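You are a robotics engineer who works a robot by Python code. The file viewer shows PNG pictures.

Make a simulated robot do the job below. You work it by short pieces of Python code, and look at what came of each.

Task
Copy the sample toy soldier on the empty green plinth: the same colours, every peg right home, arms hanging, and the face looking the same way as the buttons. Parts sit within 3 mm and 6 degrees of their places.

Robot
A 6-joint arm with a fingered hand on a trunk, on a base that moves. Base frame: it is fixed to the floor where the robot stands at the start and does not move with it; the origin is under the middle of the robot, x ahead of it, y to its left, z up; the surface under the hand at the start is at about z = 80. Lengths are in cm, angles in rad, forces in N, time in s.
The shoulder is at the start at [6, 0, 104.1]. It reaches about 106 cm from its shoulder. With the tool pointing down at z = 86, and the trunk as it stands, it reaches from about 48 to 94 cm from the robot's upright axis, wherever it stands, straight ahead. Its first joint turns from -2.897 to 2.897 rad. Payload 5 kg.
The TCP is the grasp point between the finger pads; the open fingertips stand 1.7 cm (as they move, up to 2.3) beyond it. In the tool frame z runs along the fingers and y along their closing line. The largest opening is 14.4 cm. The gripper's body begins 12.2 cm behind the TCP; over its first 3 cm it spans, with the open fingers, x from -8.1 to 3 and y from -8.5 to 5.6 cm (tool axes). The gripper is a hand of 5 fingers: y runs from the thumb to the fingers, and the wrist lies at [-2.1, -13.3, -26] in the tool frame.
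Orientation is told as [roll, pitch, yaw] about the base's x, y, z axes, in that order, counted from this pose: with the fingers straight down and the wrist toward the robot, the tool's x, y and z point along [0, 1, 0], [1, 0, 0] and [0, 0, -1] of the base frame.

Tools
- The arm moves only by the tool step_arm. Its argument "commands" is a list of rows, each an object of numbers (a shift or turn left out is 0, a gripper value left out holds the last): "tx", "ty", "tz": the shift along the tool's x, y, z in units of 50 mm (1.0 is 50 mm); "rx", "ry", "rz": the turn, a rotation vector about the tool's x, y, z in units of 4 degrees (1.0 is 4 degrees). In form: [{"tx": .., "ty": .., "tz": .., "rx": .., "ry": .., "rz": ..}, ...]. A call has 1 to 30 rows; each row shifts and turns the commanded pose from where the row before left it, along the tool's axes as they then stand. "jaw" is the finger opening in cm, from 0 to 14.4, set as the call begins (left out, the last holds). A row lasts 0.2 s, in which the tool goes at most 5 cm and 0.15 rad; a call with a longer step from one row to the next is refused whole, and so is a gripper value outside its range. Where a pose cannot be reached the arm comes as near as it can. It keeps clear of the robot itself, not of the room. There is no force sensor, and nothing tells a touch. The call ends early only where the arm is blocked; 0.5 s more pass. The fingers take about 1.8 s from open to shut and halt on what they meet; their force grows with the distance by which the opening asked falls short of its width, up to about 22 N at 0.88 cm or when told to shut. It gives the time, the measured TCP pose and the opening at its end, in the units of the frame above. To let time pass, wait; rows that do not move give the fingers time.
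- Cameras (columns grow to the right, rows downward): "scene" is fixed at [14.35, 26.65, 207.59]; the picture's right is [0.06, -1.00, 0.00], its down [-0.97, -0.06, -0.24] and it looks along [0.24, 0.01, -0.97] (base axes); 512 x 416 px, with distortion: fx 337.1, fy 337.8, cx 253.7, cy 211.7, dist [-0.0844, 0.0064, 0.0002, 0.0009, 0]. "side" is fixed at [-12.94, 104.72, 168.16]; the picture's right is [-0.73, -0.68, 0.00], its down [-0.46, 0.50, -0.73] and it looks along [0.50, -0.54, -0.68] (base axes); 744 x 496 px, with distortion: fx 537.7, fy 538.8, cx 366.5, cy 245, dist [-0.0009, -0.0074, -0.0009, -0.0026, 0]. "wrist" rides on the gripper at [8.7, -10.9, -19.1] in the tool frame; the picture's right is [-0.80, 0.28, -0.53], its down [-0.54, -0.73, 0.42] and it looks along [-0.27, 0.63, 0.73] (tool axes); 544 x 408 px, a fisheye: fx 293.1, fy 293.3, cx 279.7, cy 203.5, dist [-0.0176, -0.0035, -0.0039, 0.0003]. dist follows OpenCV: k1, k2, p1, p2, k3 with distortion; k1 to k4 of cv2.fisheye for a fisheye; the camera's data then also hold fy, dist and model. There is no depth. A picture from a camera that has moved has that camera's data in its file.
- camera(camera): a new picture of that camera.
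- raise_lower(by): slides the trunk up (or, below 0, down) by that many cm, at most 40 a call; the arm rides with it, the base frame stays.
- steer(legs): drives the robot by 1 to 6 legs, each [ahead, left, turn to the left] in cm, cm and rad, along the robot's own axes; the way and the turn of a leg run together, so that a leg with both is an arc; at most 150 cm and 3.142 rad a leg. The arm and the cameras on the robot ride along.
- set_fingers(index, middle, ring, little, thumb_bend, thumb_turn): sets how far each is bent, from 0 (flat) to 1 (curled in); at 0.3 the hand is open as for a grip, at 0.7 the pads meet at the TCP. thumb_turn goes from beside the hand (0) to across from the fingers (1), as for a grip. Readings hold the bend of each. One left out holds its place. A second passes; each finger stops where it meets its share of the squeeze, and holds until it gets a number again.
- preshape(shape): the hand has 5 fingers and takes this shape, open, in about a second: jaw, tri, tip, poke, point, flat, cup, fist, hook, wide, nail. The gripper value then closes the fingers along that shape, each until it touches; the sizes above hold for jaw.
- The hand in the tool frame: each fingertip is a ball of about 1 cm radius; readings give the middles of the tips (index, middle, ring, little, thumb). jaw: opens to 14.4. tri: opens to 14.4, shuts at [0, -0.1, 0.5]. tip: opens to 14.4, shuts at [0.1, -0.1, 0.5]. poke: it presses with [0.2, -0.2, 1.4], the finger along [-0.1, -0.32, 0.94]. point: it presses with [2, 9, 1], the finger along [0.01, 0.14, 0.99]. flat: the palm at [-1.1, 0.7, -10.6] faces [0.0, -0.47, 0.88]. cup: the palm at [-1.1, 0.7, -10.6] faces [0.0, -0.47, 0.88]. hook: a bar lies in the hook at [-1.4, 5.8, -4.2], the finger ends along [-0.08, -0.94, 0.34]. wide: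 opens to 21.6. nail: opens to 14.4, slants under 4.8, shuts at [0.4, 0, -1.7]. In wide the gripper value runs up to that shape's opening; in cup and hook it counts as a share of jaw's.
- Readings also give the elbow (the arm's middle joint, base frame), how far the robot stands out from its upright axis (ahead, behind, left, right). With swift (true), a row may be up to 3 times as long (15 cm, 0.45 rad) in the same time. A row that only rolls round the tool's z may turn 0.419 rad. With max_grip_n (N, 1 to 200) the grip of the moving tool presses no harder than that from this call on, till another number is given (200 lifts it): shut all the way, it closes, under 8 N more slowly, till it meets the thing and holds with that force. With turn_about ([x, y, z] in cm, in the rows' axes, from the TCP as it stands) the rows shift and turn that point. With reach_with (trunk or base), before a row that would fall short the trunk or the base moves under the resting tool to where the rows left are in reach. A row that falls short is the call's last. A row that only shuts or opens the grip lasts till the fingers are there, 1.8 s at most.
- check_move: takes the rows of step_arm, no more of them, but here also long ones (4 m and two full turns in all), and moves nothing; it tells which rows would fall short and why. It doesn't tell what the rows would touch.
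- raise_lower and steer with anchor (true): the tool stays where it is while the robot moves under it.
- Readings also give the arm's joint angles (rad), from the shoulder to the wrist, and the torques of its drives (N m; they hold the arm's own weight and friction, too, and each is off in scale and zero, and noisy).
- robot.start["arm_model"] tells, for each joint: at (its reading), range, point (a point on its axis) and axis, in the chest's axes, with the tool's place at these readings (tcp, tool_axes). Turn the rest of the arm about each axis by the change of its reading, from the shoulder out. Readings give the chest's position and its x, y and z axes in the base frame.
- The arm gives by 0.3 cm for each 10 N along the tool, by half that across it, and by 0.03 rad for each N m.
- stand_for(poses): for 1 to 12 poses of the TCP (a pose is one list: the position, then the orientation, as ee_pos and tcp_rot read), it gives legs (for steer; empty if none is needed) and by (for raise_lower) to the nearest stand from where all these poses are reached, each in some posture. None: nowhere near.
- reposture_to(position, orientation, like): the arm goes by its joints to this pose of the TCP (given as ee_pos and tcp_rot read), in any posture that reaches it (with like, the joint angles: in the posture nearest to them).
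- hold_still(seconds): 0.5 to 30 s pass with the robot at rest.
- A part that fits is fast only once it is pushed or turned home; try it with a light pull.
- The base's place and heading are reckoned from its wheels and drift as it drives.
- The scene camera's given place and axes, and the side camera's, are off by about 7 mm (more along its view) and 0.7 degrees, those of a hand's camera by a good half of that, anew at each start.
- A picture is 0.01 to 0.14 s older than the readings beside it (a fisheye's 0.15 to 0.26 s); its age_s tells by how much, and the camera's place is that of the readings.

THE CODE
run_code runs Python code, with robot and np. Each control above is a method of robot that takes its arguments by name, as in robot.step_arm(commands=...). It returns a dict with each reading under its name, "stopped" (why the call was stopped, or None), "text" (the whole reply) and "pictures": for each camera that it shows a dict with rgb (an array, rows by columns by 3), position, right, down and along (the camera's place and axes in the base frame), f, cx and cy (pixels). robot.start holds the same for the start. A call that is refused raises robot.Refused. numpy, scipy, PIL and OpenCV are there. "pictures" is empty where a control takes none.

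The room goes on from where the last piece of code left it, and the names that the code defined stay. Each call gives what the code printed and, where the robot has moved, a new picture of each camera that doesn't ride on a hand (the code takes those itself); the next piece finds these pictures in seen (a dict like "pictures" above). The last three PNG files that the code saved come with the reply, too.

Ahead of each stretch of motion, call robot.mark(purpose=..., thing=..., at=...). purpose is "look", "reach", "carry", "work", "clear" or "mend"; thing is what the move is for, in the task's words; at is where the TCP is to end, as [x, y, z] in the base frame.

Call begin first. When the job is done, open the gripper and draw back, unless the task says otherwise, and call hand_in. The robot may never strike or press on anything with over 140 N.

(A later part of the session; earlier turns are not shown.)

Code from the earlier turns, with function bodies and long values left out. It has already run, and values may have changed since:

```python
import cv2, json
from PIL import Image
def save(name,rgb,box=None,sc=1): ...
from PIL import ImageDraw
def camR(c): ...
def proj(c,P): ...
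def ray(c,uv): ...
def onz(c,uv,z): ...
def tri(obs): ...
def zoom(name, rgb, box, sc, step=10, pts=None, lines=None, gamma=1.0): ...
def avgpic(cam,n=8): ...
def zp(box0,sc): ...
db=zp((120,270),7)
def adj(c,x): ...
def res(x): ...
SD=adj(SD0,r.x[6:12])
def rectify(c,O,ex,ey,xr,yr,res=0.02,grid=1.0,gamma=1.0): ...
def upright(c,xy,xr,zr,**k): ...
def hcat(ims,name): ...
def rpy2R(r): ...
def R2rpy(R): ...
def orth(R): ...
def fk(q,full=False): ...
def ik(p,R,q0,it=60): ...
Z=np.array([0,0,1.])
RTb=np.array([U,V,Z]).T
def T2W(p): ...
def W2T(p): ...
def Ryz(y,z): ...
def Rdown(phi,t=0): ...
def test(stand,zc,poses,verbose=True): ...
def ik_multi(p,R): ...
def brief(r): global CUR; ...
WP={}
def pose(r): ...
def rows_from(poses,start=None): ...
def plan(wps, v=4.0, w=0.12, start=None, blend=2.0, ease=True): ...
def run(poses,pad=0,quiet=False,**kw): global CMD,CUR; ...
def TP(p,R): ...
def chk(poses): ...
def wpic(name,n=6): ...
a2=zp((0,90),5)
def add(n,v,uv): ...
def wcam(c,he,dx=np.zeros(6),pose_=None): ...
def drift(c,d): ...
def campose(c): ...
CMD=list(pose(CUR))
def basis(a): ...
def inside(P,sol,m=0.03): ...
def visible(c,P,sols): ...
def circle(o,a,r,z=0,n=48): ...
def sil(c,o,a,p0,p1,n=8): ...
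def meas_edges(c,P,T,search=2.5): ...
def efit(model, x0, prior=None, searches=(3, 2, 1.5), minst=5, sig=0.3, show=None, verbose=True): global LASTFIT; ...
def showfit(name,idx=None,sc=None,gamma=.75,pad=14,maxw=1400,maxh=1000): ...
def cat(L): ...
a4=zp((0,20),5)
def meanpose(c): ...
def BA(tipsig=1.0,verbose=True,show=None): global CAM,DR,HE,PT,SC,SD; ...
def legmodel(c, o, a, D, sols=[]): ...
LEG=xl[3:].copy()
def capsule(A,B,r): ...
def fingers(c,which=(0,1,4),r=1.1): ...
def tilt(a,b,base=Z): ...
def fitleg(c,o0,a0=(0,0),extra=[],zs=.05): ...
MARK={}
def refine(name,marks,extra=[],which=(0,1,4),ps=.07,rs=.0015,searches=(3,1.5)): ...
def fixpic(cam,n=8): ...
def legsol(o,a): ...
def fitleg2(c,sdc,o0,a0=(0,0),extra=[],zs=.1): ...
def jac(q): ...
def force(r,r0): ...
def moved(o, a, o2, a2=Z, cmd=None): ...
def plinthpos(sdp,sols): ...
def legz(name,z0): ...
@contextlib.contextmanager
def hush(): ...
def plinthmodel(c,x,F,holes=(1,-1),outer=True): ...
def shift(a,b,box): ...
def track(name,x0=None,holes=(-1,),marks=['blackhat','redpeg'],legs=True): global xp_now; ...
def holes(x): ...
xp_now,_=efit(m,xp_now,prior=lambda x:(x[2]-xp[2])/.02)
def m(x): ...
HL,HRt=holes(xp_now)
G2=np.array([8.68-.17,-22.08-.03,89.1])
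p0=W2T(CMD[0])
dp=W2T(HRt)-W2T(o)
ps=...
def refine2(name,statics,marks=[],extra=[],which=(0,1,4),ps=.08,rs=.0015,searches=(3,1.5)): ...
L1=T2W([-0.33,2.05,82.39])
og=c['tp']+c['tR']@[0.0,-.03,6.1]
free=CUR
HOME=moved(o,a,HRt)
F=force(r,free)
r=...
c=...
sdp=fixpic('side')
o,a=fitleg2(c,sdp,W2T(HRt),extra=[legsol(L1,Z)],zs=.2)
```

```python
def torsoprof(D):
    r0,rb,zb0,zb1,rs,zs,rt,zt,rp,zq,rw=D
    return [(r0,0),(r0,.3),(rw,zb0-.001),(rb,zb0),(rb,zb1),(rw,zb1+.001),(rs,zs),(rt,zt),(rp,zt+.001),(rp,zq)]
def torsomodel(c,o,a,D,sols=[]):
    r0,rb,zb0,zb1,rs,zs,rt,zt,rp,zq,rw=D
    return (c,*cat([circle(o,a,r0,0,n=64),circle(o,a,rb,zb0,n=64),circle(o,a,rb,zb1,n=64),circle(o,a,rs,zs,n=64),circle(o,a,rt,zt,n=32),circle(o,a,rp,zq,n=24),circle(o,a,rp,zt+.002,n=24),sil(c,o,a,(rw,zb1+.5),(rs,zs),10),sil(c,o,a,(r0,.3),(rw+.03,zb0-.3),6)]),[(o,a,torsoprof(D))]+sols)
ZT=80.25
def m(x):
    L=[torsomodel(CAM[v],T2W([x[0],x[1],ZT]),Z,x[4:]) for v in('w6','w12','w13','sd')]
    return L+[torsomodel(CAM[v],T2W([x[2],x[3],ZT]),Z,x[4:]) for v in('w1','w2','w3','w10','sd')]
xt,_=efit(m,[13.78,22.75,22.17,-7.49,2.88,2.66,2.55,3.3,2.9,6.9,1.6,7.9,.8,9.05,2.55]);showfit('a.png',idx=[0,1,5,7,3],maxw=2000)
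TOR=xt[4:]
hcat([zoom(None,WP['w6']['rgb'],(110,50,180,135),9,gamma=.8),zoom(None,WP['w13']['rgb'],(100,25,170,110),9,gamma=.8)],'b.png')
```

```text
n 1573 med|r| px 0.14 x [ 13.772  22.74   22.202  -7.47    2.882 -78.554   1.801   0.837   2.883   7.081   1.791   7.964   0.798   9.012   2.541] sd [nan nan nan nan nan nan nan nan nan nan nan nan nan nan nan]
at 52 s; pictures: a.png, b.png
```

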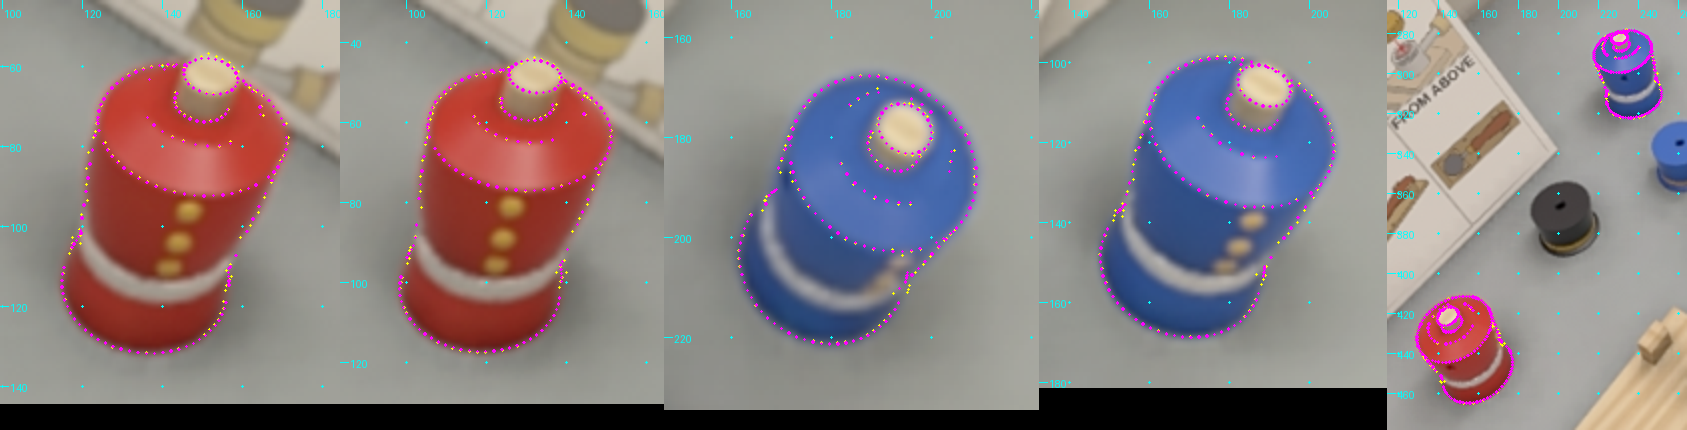

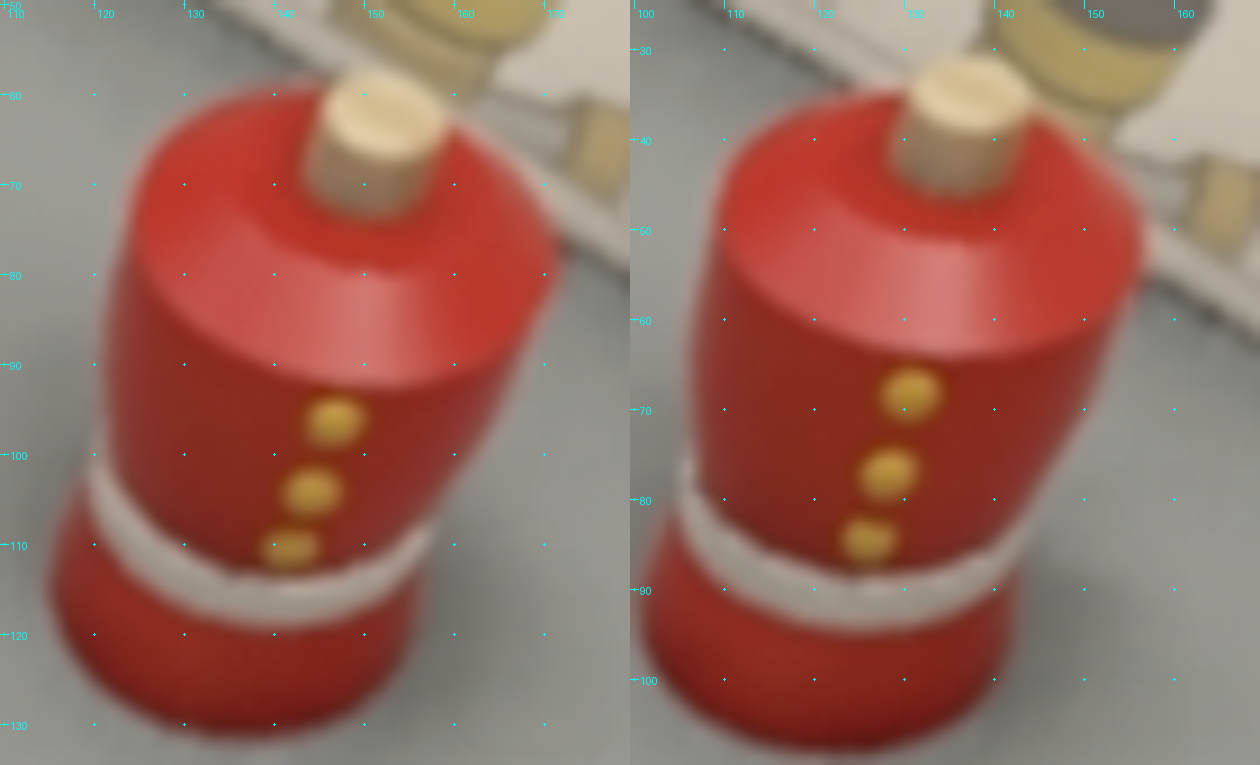

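```python
def torsoprof(D):
    r0,rb,zb0,zb1,rs,zs,rt,zt,rp,zq,zc=D
    return [(r0,0),(r0,.3),(rb,zb0),(rb,zb1),(rs,zc),(rs,zs),(rt,zt),(rp,zt+.001),(rp,zq)]
def torsomodel(c,o,a,D,sols=[]):
    r0,rb,zb0,zb1,rs,zs,rt,zt,rp,zq,zc=D
    return (c,*cat([circle(o,a,r0,0,n=64),circle(o,a,rb,zb0,n=64),circle(o,a,rb,zb1,n=64),circle(o,a,rs,zs,n=64),circle(o,a,rt,zt,n=32),circle(o,a,rp,zq,n=24),circle(o,a,rp,zt+.002,n=24),sil(c,o,a,(rb,zb1),(rs,zc),8),sil(c,o,a,(rs,zc),(rs,zs),6)]),[(o,a,torsoprof(D))]+sols)
def m(x):
    L=[torsomodel(CAM[v],T2W([x[0],x[1],ZT]),Z,x[4:]) for v in('w6','w12','w13','sd')]
    return L+[torsomodel(CAM[v],T2W([x[2],x[3],ZT]),Z,x[4:]) for v in('w1','w2','w3','w10','sd')]
x0=np.array([13.77,22.74,22.2,-7.47,2.88,2.6,2.1,3.0,2.89,7.08,1.79,7.96,.8,9.01,5.3])
xt,_=efit(m,x0,prior=lambda x:(x-x0)/.5,searches=(2,1.5,1.5));showfit('a.png',idx=[0,1,5,7,3],maxw=2000)
TOR=xt[4:]
def hitcyl(c,uv,o,r,a=Z):
    v=ray(c,uv);p=np.asarray(c['position'])-o;pv=p-a*(p@a);vv=v-a*(v@a)
    A=vv@vv;B=pv@vv;C=pv@pv-r*r;t=(-B-np.sqrt(max(0,B*B-A*C)))/A;q=RTb.T@(p+t*v);return np.degrees(np.arctan2(q[1],q[0]))%360,q[2]
ot=T2W([xt[0],xt[1],ZT])
z6=zp((110,50),9);z13=zp((100,25),9)
for v,uv,rr in[('w6',z6(335,421),2.98),('w6',z6(312,492),2.93),('w6',z6(290,548),2.78),('w13',z13(911-630,394),2.98),('w13',z13(889-630,475),2.93),('w13',z13(868-630,540),2.78),('w2',a2(47,219),2.98),('sd',db(187,1243),2.89)]: print(v,np.round(hitcyl(CAM[v],uv,ot,rr),2))
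print('blue hole',hitcyl(SD,db(795,230),T2W([xt[2],xt[3],ZT]),2.89),'btn',hitcyl(CAM['w4'],a4(1233,638),T2W([xt[2],xt[3],ZT]),2.98))
```

```text
n 2182 med|r| px 0.16 x [13.781 22.742 22.209 -7.472  2.887  2.471  1.945  2.988  2.875  7.072  1.791  7.957  0.798  9.006  5.287] sd [0.01  0.006 0.009 0.005 0.008 0.014 0.027 0.026 0.005 0.012 0.015 0.015 0.007 0.014 0.096]
w6 [218.75   6.54]
w6 [218.93   5.2 ]
w6 [218.41   3.95]
w13 [219.02   6.49]
w13 [219.33   5.13]
w13 [218.8    3.88]
w2 [219.8    6.59]
sd [126.52   6.27]
blue hole (np.float64(130.76501601627012), np.float64(6.267798613978428)) btn (np.float64(220.72842602515078), np.float64(6.5642339583229266))
at 52 s; pictures: a.png
```

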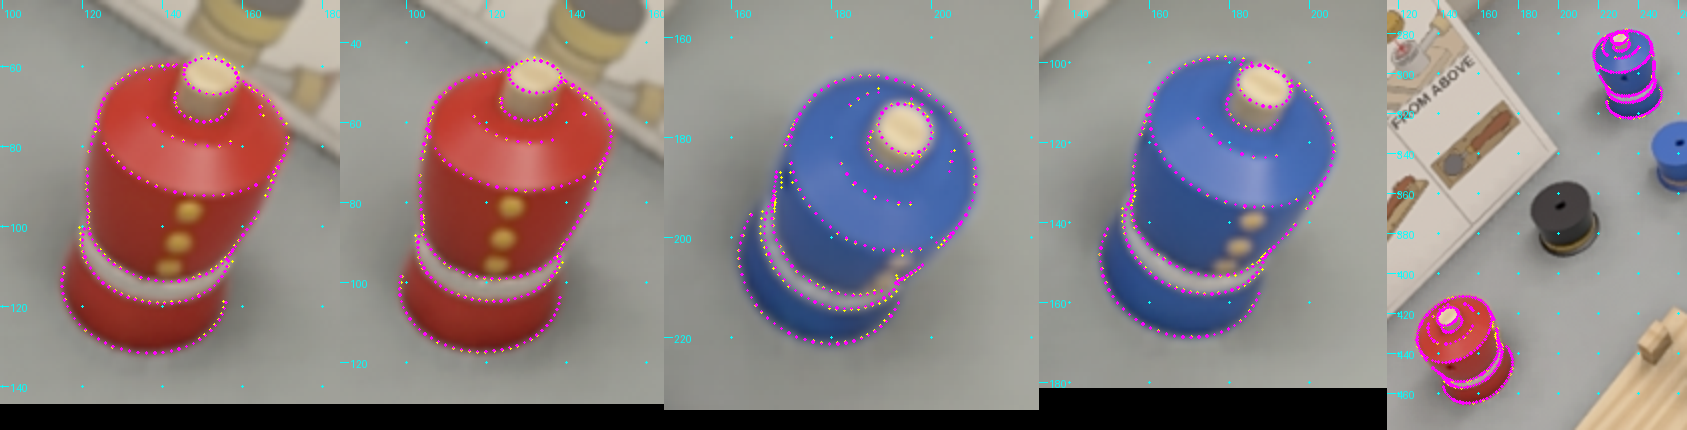

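```python
robot.mark(purpose='clear',thing='second leg',at=[float(x) for x in HOME[0]+6*Z])
r=run([HOME],quiet=True)
GT=np.array([13.78,22.74,87.05]);PH=74
robot.mark(purpose='reach',thing='red body',at=[float(x) for x in T2W(GT)])
p0=W2T(CMD[0]);ps=[HOME,HOME]+plan([(HOME[0]+7*Z,HOME[1]),TP([GT[0]-1,GT[1]-2,96],Rdown(PH-4)),TP([GT[0],GT[1],93],Rdown(PH))],v=3.5,w=.12,blend=1.5)
chk(ps)
r=run(ps,jaw=9.0)
c=wpic('w14');save('a.png',c['rgb'],None,2.5)
```

```text
rows 1 meas-cmd T [ 0.05  0.08 -0.17] rot [-0.0081 -0.001   0.006 ]
every row is in reach
fingertips at the last pose, as now bent (base frame): [[41.7, 98.5, 92.1], [44.2, 98.7, 92.2], [46.3, 96.3, 102.0], [47.9, 96.1, 102.8], [42.7, 95.3, 92.3]]
t 58.0 stop None pos [42.91, 96.93, 92.73] T [13.74 22.73 92.73] rot [-0.007, 0.006, 1.517] open 9.06
  q [-0.757, 0.956, 0.0, 0.576, 0.08, 1.361, -1.241] tau [0.33, -38.53, 0.12, -16.18, 1.54, -0.61, 0.18] chest [-14.32, 34.2, 96.33]
  bend [0.45, 0.45, 0.95, 0.96, 0.45, 0.99] tips [[1.32, 5.52, 0.55], [-1.37, 5.66, 0.62], [-3.56, -0.96, -7.8], [-5.06, -1.24, -8.79], [-0.04, -5.7, 0.4]]
  rows 17 meas-cmd T [-0.04 -0.01 -0.27] rot [-0.0077 -0.0051  0.0056]
at 58 s; pictures: scene, side, a.png
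```

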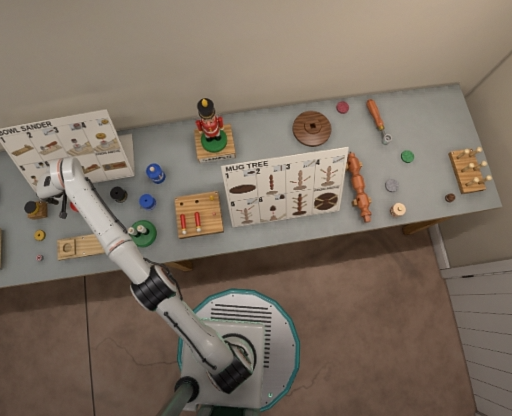

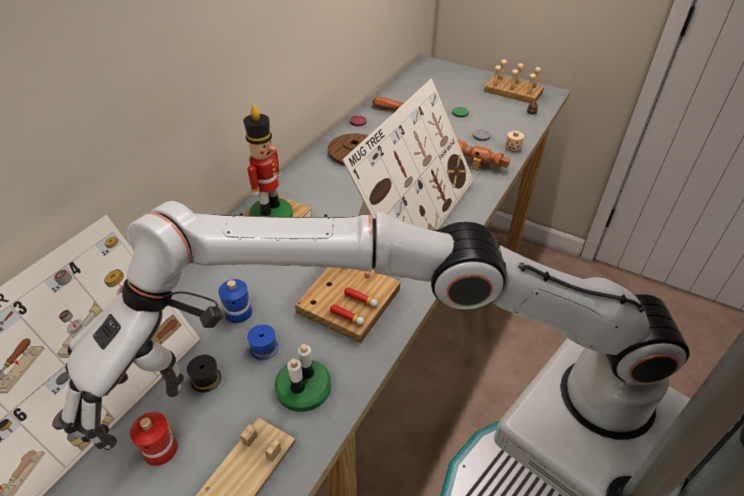

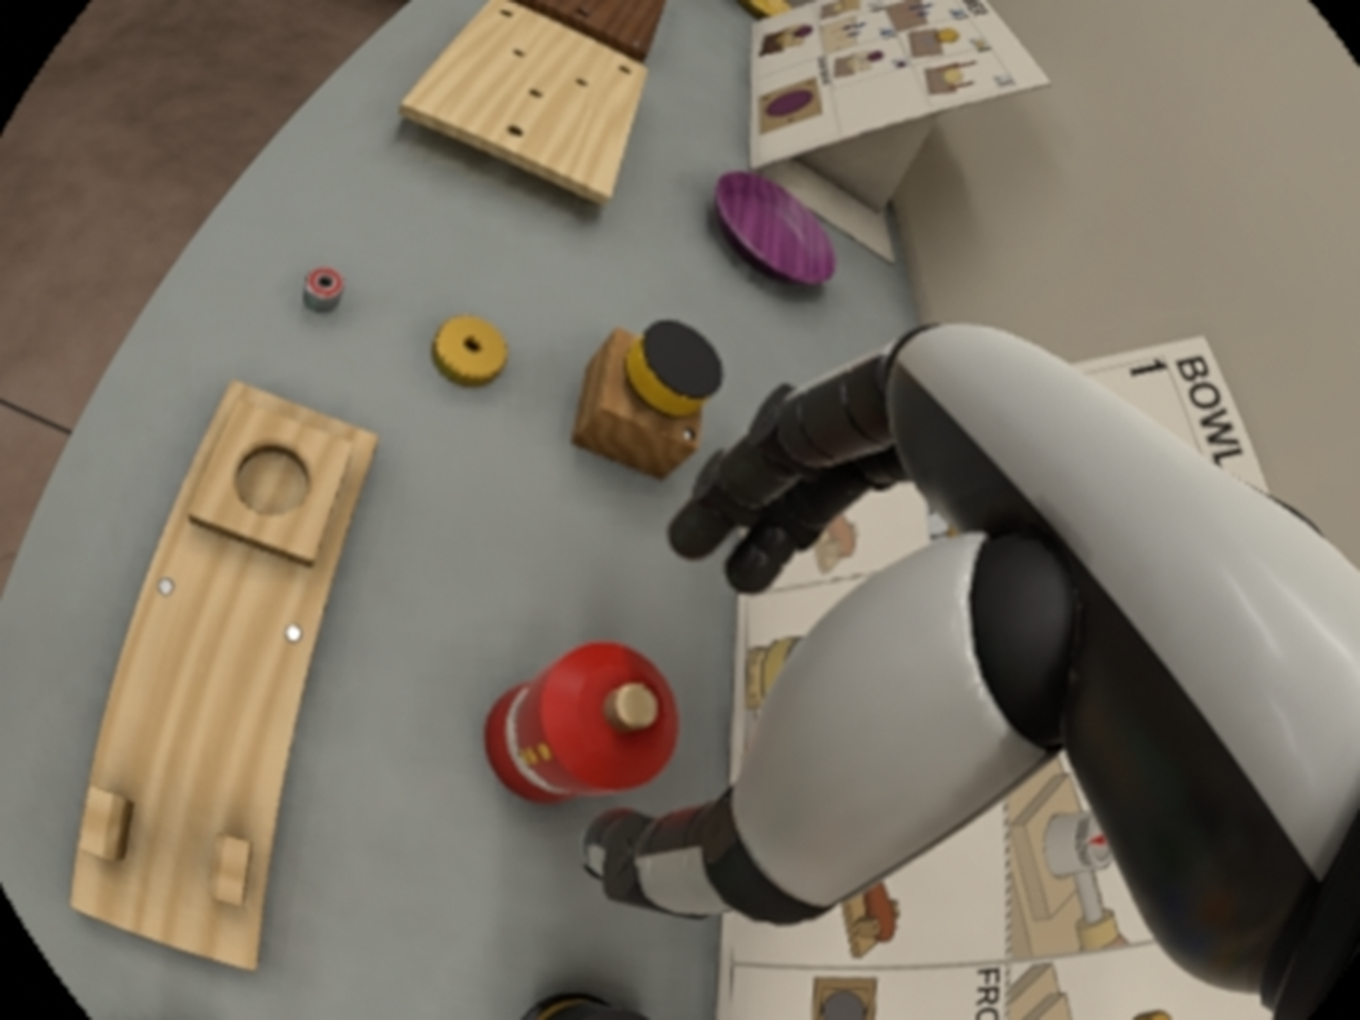

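```python
meanpose(WP['w14']);c=wcam(WP['w14'],HE);F=fingers(c)
x,_=efit(lambda x:[torsomodel(c,T2W(x),Z,TOR,F)],[13.78,22.74,ZT],searches=(4,2,1.5));showfit('a.png')
x,_=efit(lambda x:[torsomodel(c,T2W([*x,ZT]),Z,TOR,F)],[13.78,22.74],searches=(4,2,1.5));print('tcp',W2T(c['tp']))
XT14=x
sdp=fixpic('side');scp=fixpic('scene')
def legsm(k,x,F=[]):
    A,B=T2W([x[0],x[1],x[4]]),T2W([x[2],x[3],x[4]]);return [legmodel(k,A,Z,LEG,F+[legsol(B,Z)]),legmodel(k,B,Z,LEG,F+[legsol(A,Z)])]
xls,_=efit(lambda x:legsm(sdp,x)+legsm(scp,x),[-.33,2.05,-.03,-1.35,82.4]);showfit('b.png')
xp_now,_=efit(lambda x:[plinthmodel(k,x,[legsol(h,Z) for h in holes(x)],holes=()) for k in(sdp,scp)],xp_now,prior=lambda x:np.r_[(x[2]-82.35)/.02,(x[3]-.077)/.001])
print('leg line',np.degrees(np.arctan2(xls[2]-xls[0],xls[1]-xls[3])),np.hypot(xls[2]-xls[0],xls[1]-xls[3]))
```

```text
n 230 med|r| px 0.17 x [13.841 22.418 80.334] sd [0.023 0.017 0.053]
n 230 med|r| px 0.17 x [13.874 22.441] sd [0.009 0.009]
tcp [13.76045173 22.66329842 92.69534827]
n 562 med|r| px 0.13 x [-0.333  2.057 -0.029 -1.384 82.442] sd [0.019 0.018 0.019 0.02  0.031]
n 323 med|r| px 0.13 x [-0.17   0.344 82.342  0.077] sd [0.02  0.019 0.035 0.002]
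leg line 5.0503916646743265 3.454699967477927
at 58 s; pictures: a.png, b.png
```

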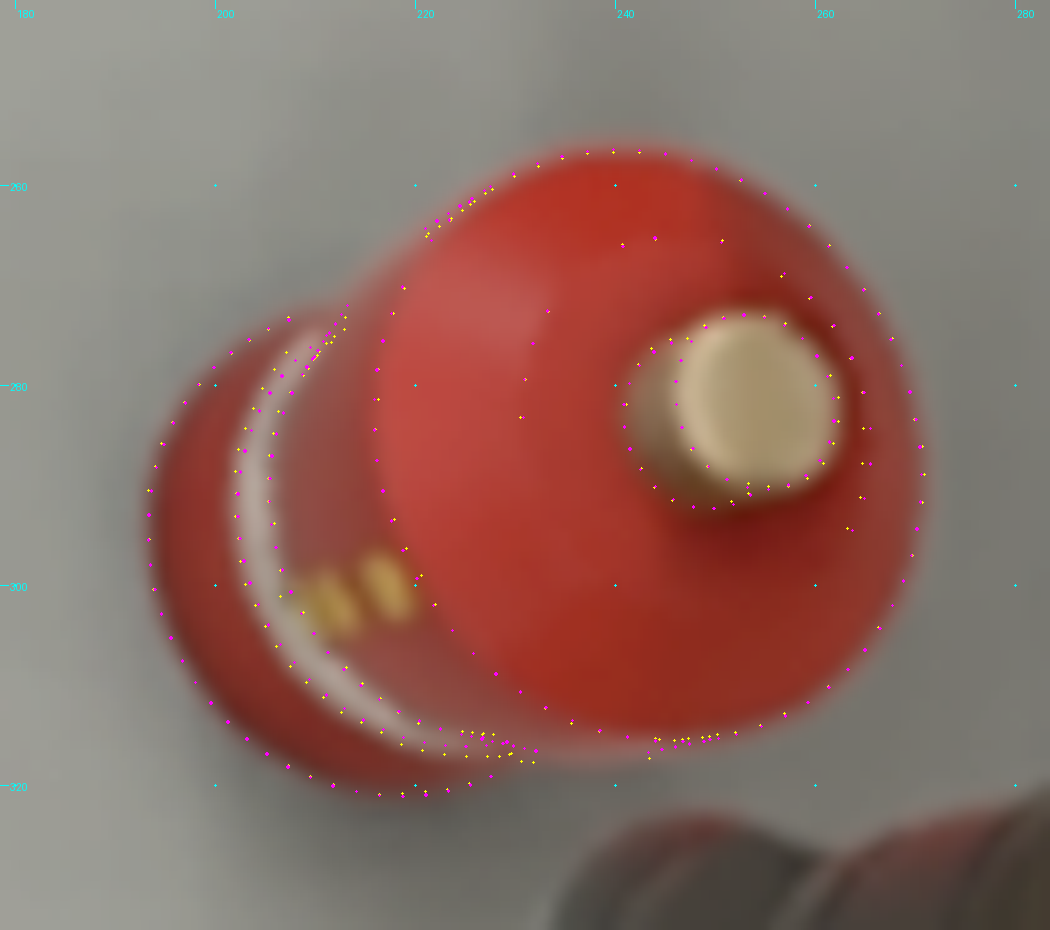

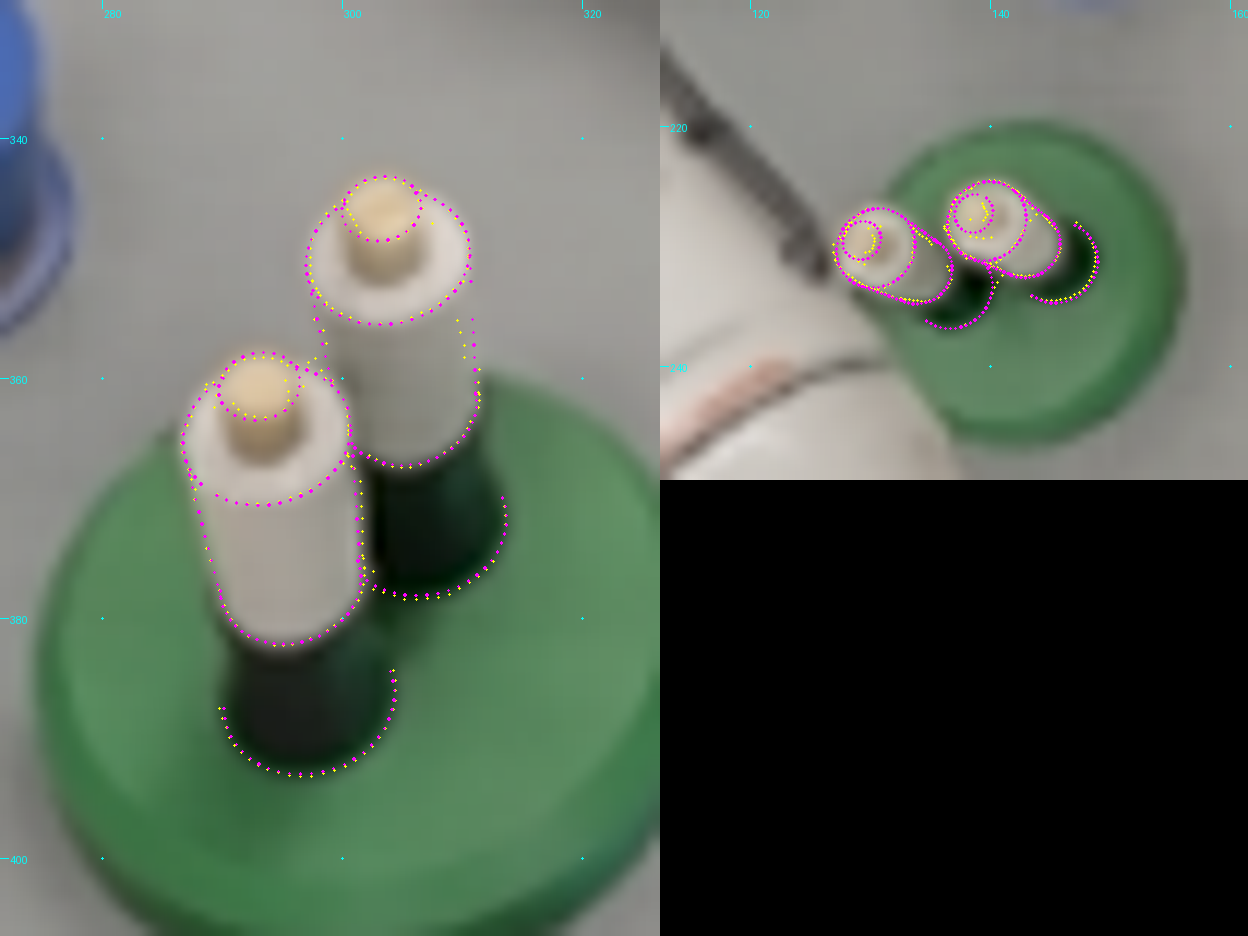

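```python
GT=np.array([13.88,22.47,87.15])
r=run(plan([TP(GT+[0,0,3],Rdown(PH)),TP(GT,Rdown(PH))],v=2.2),jaw=7.4,quiet=True)
r=run([tuple(CMD)],jaw=0)
c=wpic('w15');meanpose(c);c=wcam(c,HE);F=fingers(c)
x,_=efit(lambda x:[torsomodel(c,T2W(x[:3]),tilt(*x[3:5]),TOR,F)],[*XT14,ZT,0,0],prior=lambda x:(x[2]-ZT)/.1,searches=(4,2,1.5));showfit('a.png')
print('tcp',W2T(c['tp']),'in tool',c['tR'].T@(T2W(x[:3])-c['tp']))
```

```text
rows 4 meas-cmd T [-0.15  0.02 -0.29] rot [-0.0077 -0.0051  0.0056]
t 61.0 stop None pos [42.93, 96.7, 86.83] T [13.71 22.51 86.83] rot [-0.007, 0.006, 1.517] open 4.83
  q [-0.756, 0.934, 0.0, 0.759, 0.182, 1.187, -1.269] tau [0.97, -39.04, 0.02, -16.17, 1.69, -0.72, 0.18] chest [-14.32, 34.21, 96.34]
  bend [0.57, 0.57, 0.99, 1.0, 0.55, 1.0] tips [[1.14, 3.27, 0.63], [-1.3, 3.42, 0.54], [-3.49, -0.94, -8.82], [-5.12, -0.87, -9.63], [0.0, -3.76, 0.4]]
  rows 1 meas-cmd T [-0.17  0.04 -0.32] rot [-0.0077 -0.0051  0.0056]
n 166 med|r| px 0.21 x [13.746 22.185 80.374 -0.003  0.002] sd [0.029 0.029 0.092 0.004 0.004]
tcp [13.77665228 22.43316676 86.76491123] in tool [-0.00374651 -0.20772743  6.39208921]
at 61 s; pictures: scene, side, a.png
```

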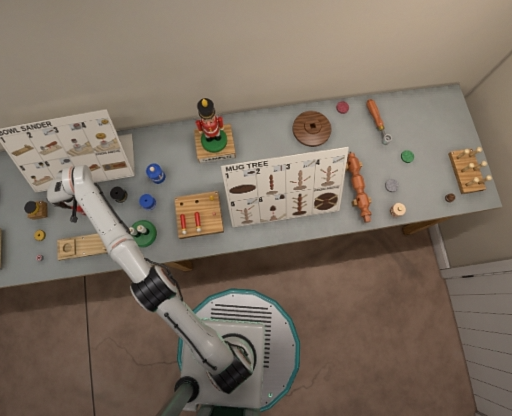

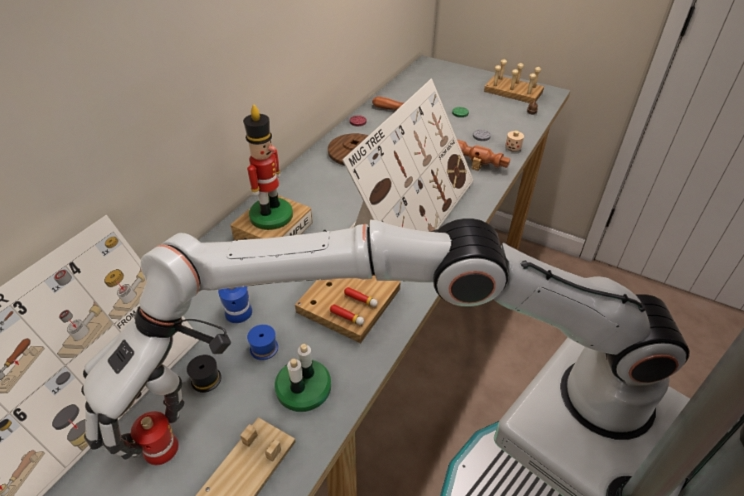

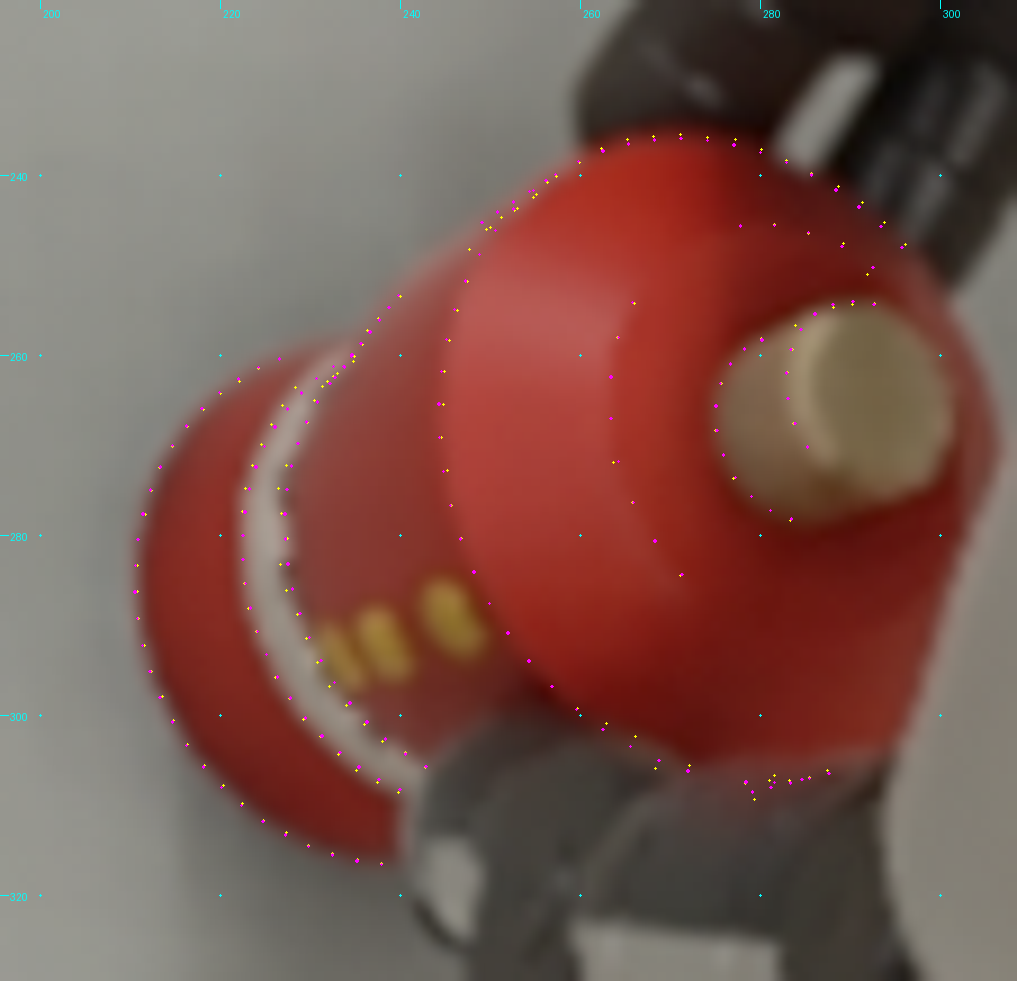

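```python
LM=np.array([(xls[0]+xls[2])/2,(xls[1]+xls[3])/2,82.42+LEG[4]]);print(LM)
PH2=39.8
off=Rdown(PH2)@np.array([0,-.2,0])
HV=np.array([LM[0]-off[0],LM[1]-off[1],98.6])
robot.mark(purpose='carry',thing='red body',at=[float(x) for x in T2W(HV-[0,0,2.6])])
ps=plan([TP(GT+[0,0,4],Rdown(PH)),TP([8,13,99.8],Rdown(60)),TP(HV+[0,0,1.2],Rdown(PH2)),TP(HV,Rdown(PH2))],v=3,w=.1,blend=2)
r=run(ps)
c=wpic('w16');save('a.png',c['rgb'],None,2.5)
```

```text
[-0.18141464  0.33620259 89.34830081]
t 64.1 stop None pos [34.36, 72.22, 98.48] T [ 0.01  0.48 98.48] rot [-0.006, -0.001, 0.921] open 4.78
  q [-0.63, 0.003, 0.0, 1.834, 0.061, 0.806, -0.661] tau [0.28, -20.65, 0.03, -17.12, 0.74, -1.73, 0.24] chest [-14.31, 34.13, 96.27]
  bend [0.58, 0.57, 1.0, 1.0, 0.55, 1.0] tips [[1.23, 3.2, 0.68], [-1.3, 3.42, 0.54], [-3.51, -0.67, -9.3], [-5.18, -0.72, -10.01], [0.0, -3.76, 0.4]]
  rows 13 meas-cmd T [ 0.04  0.02 -0.12] rot [-0.004  -0.0046  0.0064]
at 64 s; pictures: scene, side, a.png
```

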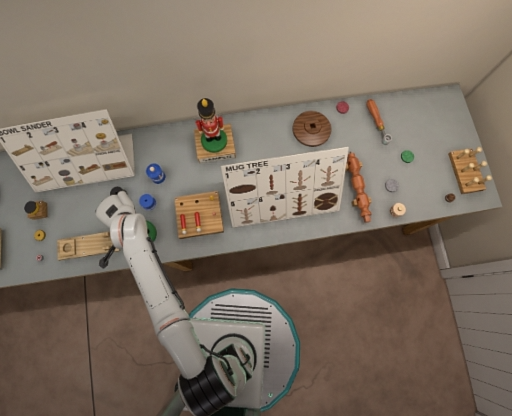

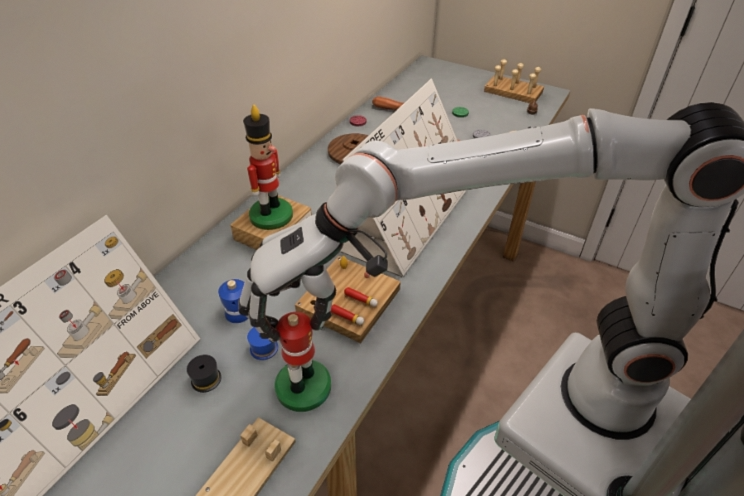

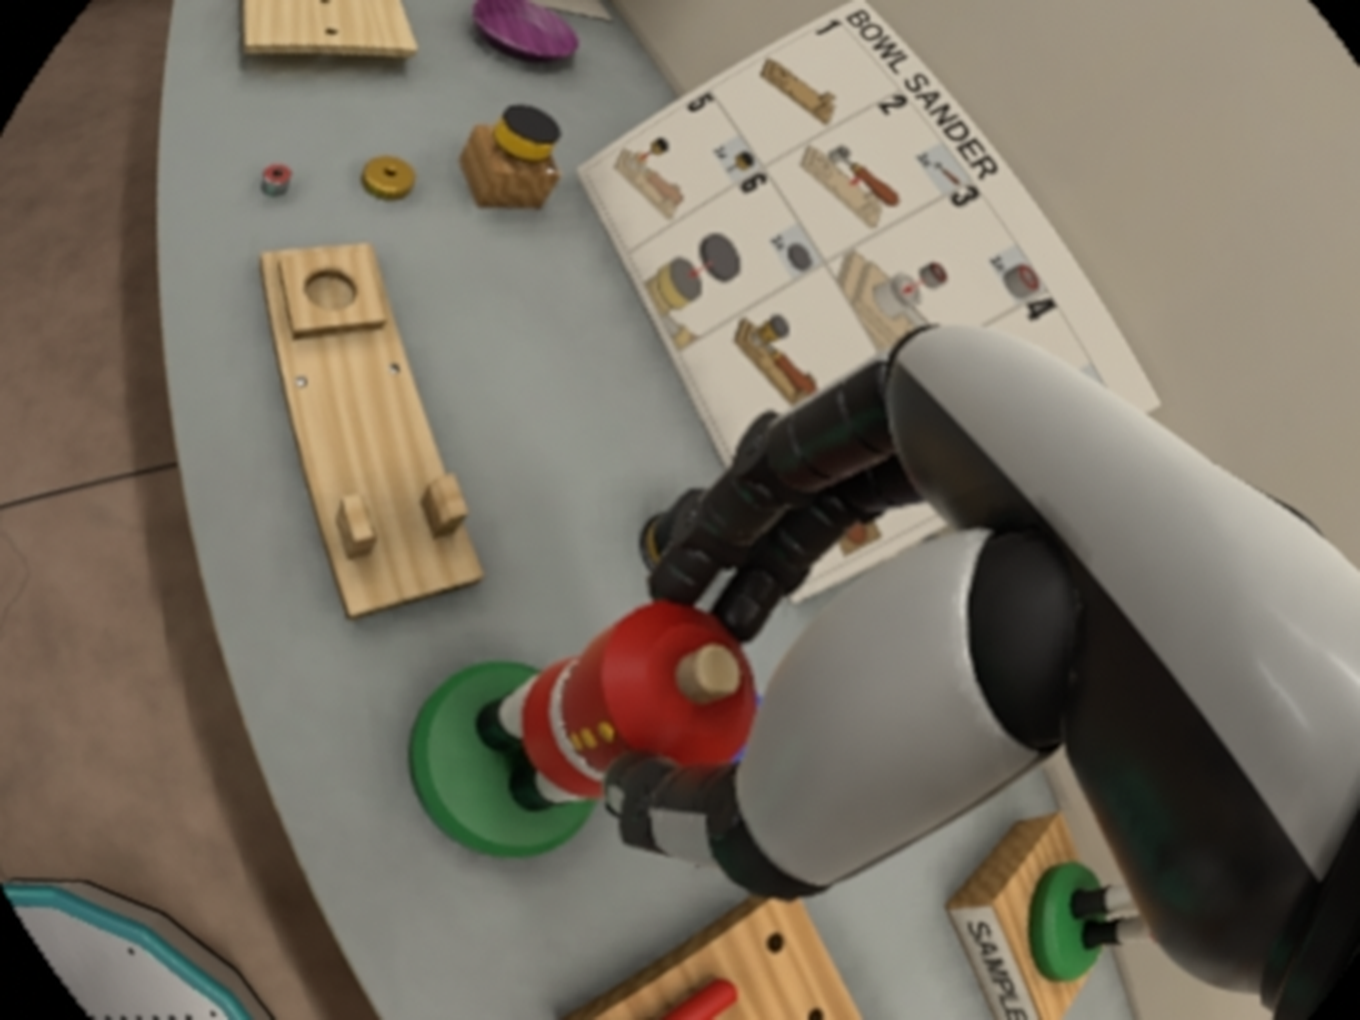

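```python
sdp=fixpic('side');scp=fixpic('scene');c0=WP['w16'];meanpose(c0);c=wcam(c0,HE);F=fingers(c)
LA,LB=T2W([xls[0],xls[1],82.42]),T2W([xls[2],xls[3],82.42])
og=c['tp']+c['tR']@[0,-.2,6.45]
def m(x):
    c=wcam(c0,HE,x[:6]);o=T2W(x[6:9]);a=tilt(*x[9:11]);ts=(o,a,torsoprof(TOR))
    return [plinthmodel(c,xp_now,F+[ts,legsol(LA,Z),legsol(LB,Z)],holes=()),legmodel(c,LA,Z,LEG,F+[ts,legsol(LB,Z)]),legmodel(c,LB,Z,LEG,F+[ts,legsol(LA,Z)]),torsomodel(c,o,a,TOR,F),torsomodel(sdp,o,a,TOR,F)]
x,sd=efit(m,[0]*6+[*W2T(og),0,0],prior=lambda x:np.r_[x[:3]/.12,x[3:6]/.003]*2);showfit('a.png')
c=wcam(c0,HE,x[:6]);CAM['w16']=c;o=T2W(x[6:9]);a=tilt(*x[9:11]);print('tcp',W2T(c['tp']),'in tool',c['tR'].T@(o-c['tp']),'axis',RTb.T@a)
def unroll(c,o,a,prof,az,zr,res=.02,dr=0):
    # cylinder surface seen in picture c, as azimuth (T frame, deg) by height
    e1,e2,a=basis(a);pr=np.array(prof);A=np.radians(np.arange(az[0],az[1],.4));zz=np.arange(zr[1],zr[0],-res)
    rr=np.interp(zz,pr[:,1]+np.arange(len(pr))*1e-6,pr[:,0])+dr
    P=o+zz[:,None,None]*a+rr[:,None,None]*(np.cos(A)[None,:,None]*e1+np.sin(A)[None,:,None]*e2)
    uv=proj(c,P.reshape(-1,3)).reshape(len(zz),len(A),2).astype(np.float32)
    return cv2.remap(c['rgb'],uv[...,0],uv[...,1],cv2.INTER_CUBIC),np.degrees(A),zz
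def showun(im,A,zz,gamma=.8,k=2):
    im=Image.fromarray((255*(im/255.)**gamma).astype(np.uint8)).resize((len(A)*k,len(zz)*k));d=ImageDraw.Draw(im)
    for t in range(int(A[0]//10+1)*10,int(A[-1]),10):
        X=(t-A[0])/.4*k;d.text((X+2,0),str(t),fill='cyan')
        for z in np.arange(np.ceil(zz[-1]),zz[0]):
            Y=(zz[0]-z)/(zz[0]-zz[1])*k;d.ellipse([X-1,Y-1,X+1,Y+1],fill='cyan');d.text((0,Y),'%g'%z,fill='cyan')
    return im
def blob(im,A,zz,az,zr,f):
    S=f(im.astype(float));mk=((A>az[0])&(A<az[1]))[None,:]&((zz>zr[0])&(zz<zr[1]))[:,None];lo=np.median(S[mk]);hi=S[mk].max()
    w=np.clip(S-(lo+.4*(hi-lo)),0,None)*mk;return round((w*A[None]).sum()/w.sum(),2),round((w*zz[:,None]).sum()/w.sum(),3)
yel=lambda im:im[...,1]-im[...,2]
u1=unroll(c,o,a,torsoprof(TOR),(150,220),(3,7.2),dr=.08);u2=unroll(sdp,o,a,torsoprof(TOR),(60,210),(3,7.2),dr=.04)
print([blob(*u1,(172,198),z,yel) for z in((5.9,7),(4.6,5.8))],[blob(*u2,(172,200),z,yel) for z in((5.9,7),(4.6,5.8),(3.3,4.5))],blob(*u2,(80,110),(5.5,7),lambda im:-im[...,0]))
hcat([showun(*u1),showun(*u2)],'b.png')
```

```text
n 575 med|r| px 0.21 x [-0.378  0.232 -0.007  0.002 -0.019  0.    -0.371  0.571 91.632 -0.004  0.015] sd [0.052 0.038 0.064 0.003 0.003 0.003 0.04  0.036 0.07  0.005 0.006]
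tcp [-0.33900465  0.71876133 98.55432494] in tool [ 0.04186079 -0.21617141  6.92058706] axis [0.01478719 0.00379572 0.99988346]
[(np.float64(188.09), np.float64(6.048)), (np.float64(188.5), np.float64(5.198))] [(np.float64(184.9), np.float64(6.427)), (np.float64(186.38), np.float64(5.136)), (np.float64(195.32), np.float64(4.358))] (np.float64(93.71), np.float64(6.283))
at 64 s; pictures: a.png, b.png
```

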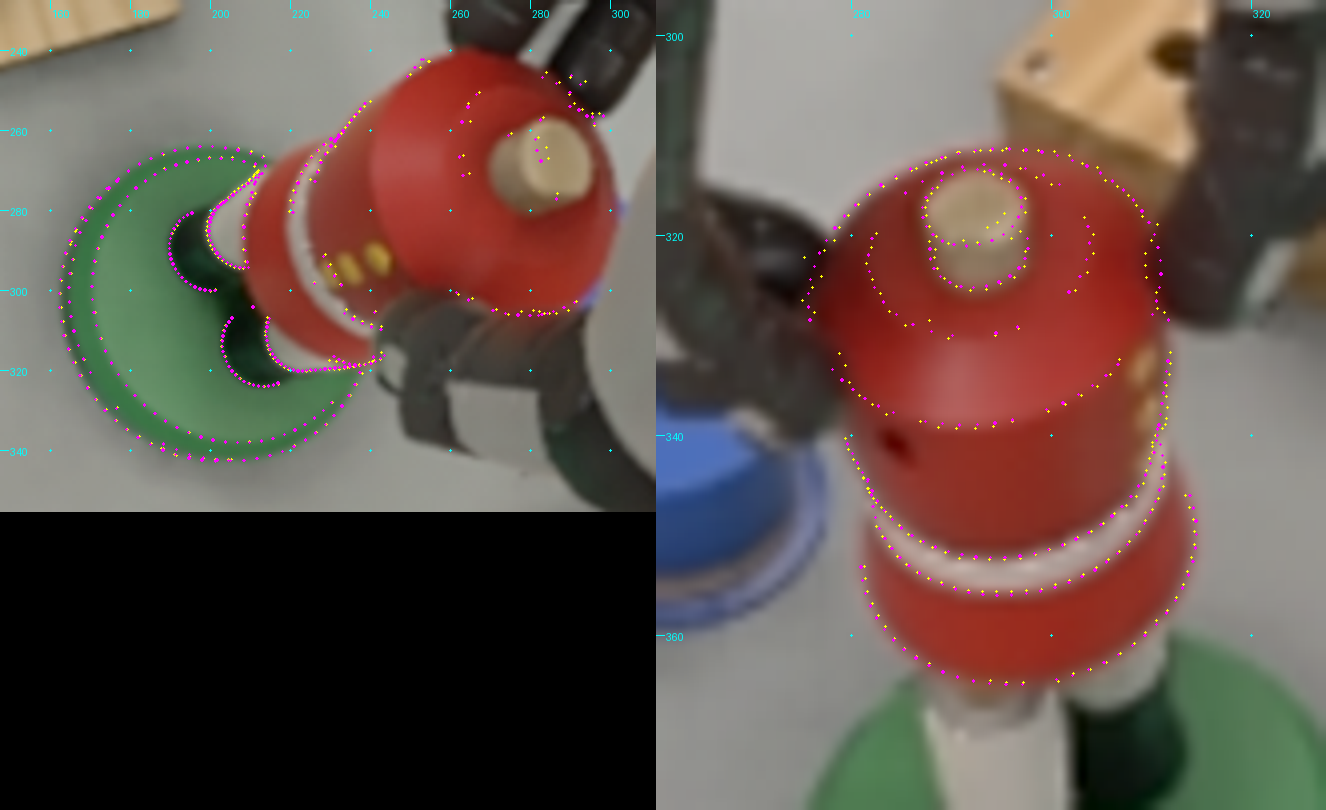

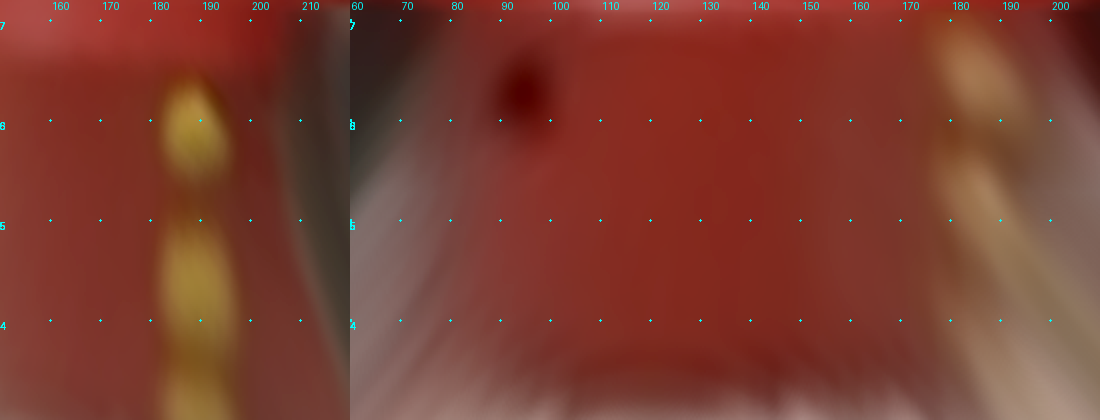

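```python
c=wcam(c0,HE)
og=c['tp']+c['tR']@[0.15,-.35,6.5]
xw,_=efit(lambda x:[torsomodel(c,T2W(x[:3]),tilt(*x[3:5]),TOR,F)],[*W2T(og),0,0],prior=lambda x:(x[2]-og[2])/.1,searches=(4,3,2,1.5));print(c['tR'].T@(T2W(xw[:3])-c['tp']))
x,sd=efit(m,[0]*6+list(xw),prior=lambda x:np.r_[x[:3]/.12,x[3:6]/.003]*2);showfit('a.png')
c=wcam(c0,HE,x[:6]);CAM['w16']=c;o=T2W(x[6:9]);a=tilt(*x[9:11]);print('tcp',W2T(c['tp']),'in tool',c['tR'].T@(o-c['tp']),'axis',RTb.T@a)
u1=unroll(c,o,a,torsoprof(TOR),(150,220),(3,7.2),dr=.08);u2=unroll(sdp,o,a,torsoprof(TOR),(60,210),(3,7.2),dr=.04)
print([blob(*u1,(172,198),z,yel) for z in((5.9,7),(4.6,5.8))],[blob(*u2,(172,200),z,yel) for z in((5.9,7),(4.6,5.8))],blob(*u2,(80,110),(5.5,7),lambda im:-im[...,0]))
hcat([showun(*u1),showun(*u2)],'b.png')
```

```text
n 161 med|r| px 0.22 x [-0.185  0.07  91.311 -0.012  0.011] sd [0.037 0.024 0.084 0.003 0.004]
[-0.11488208 -0.35352624  7.251296  ]
n 650 med|r| px 0.14 x [-0.077  0.239 -0.021  0.001  0.001 -0.    -0.193  0.354 91.281 -0.008  0.01 ] sd [0.034 0.029 0.052 0.002 0.002 0.003 0.026 0.027 0.05  0.003 0.003]
tcp [-0.04340922  0.65899882 98.5407491 ] in tool [-0.1053464  -0.32439091  7.25954079] axis [0.00999052 0.0079771  0.99991827]
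[(np.float64(185.55), np.float64(6.6)), (np.float64(185.56), np.float64(5.182))] [(np.float64(184.56), np.float64(6.506)), (np.float64(185.86), np.float64(5.211))] (np.float64(93.06), np.float64(6.303))
at 64 s; pictures: a.png, b.png
```

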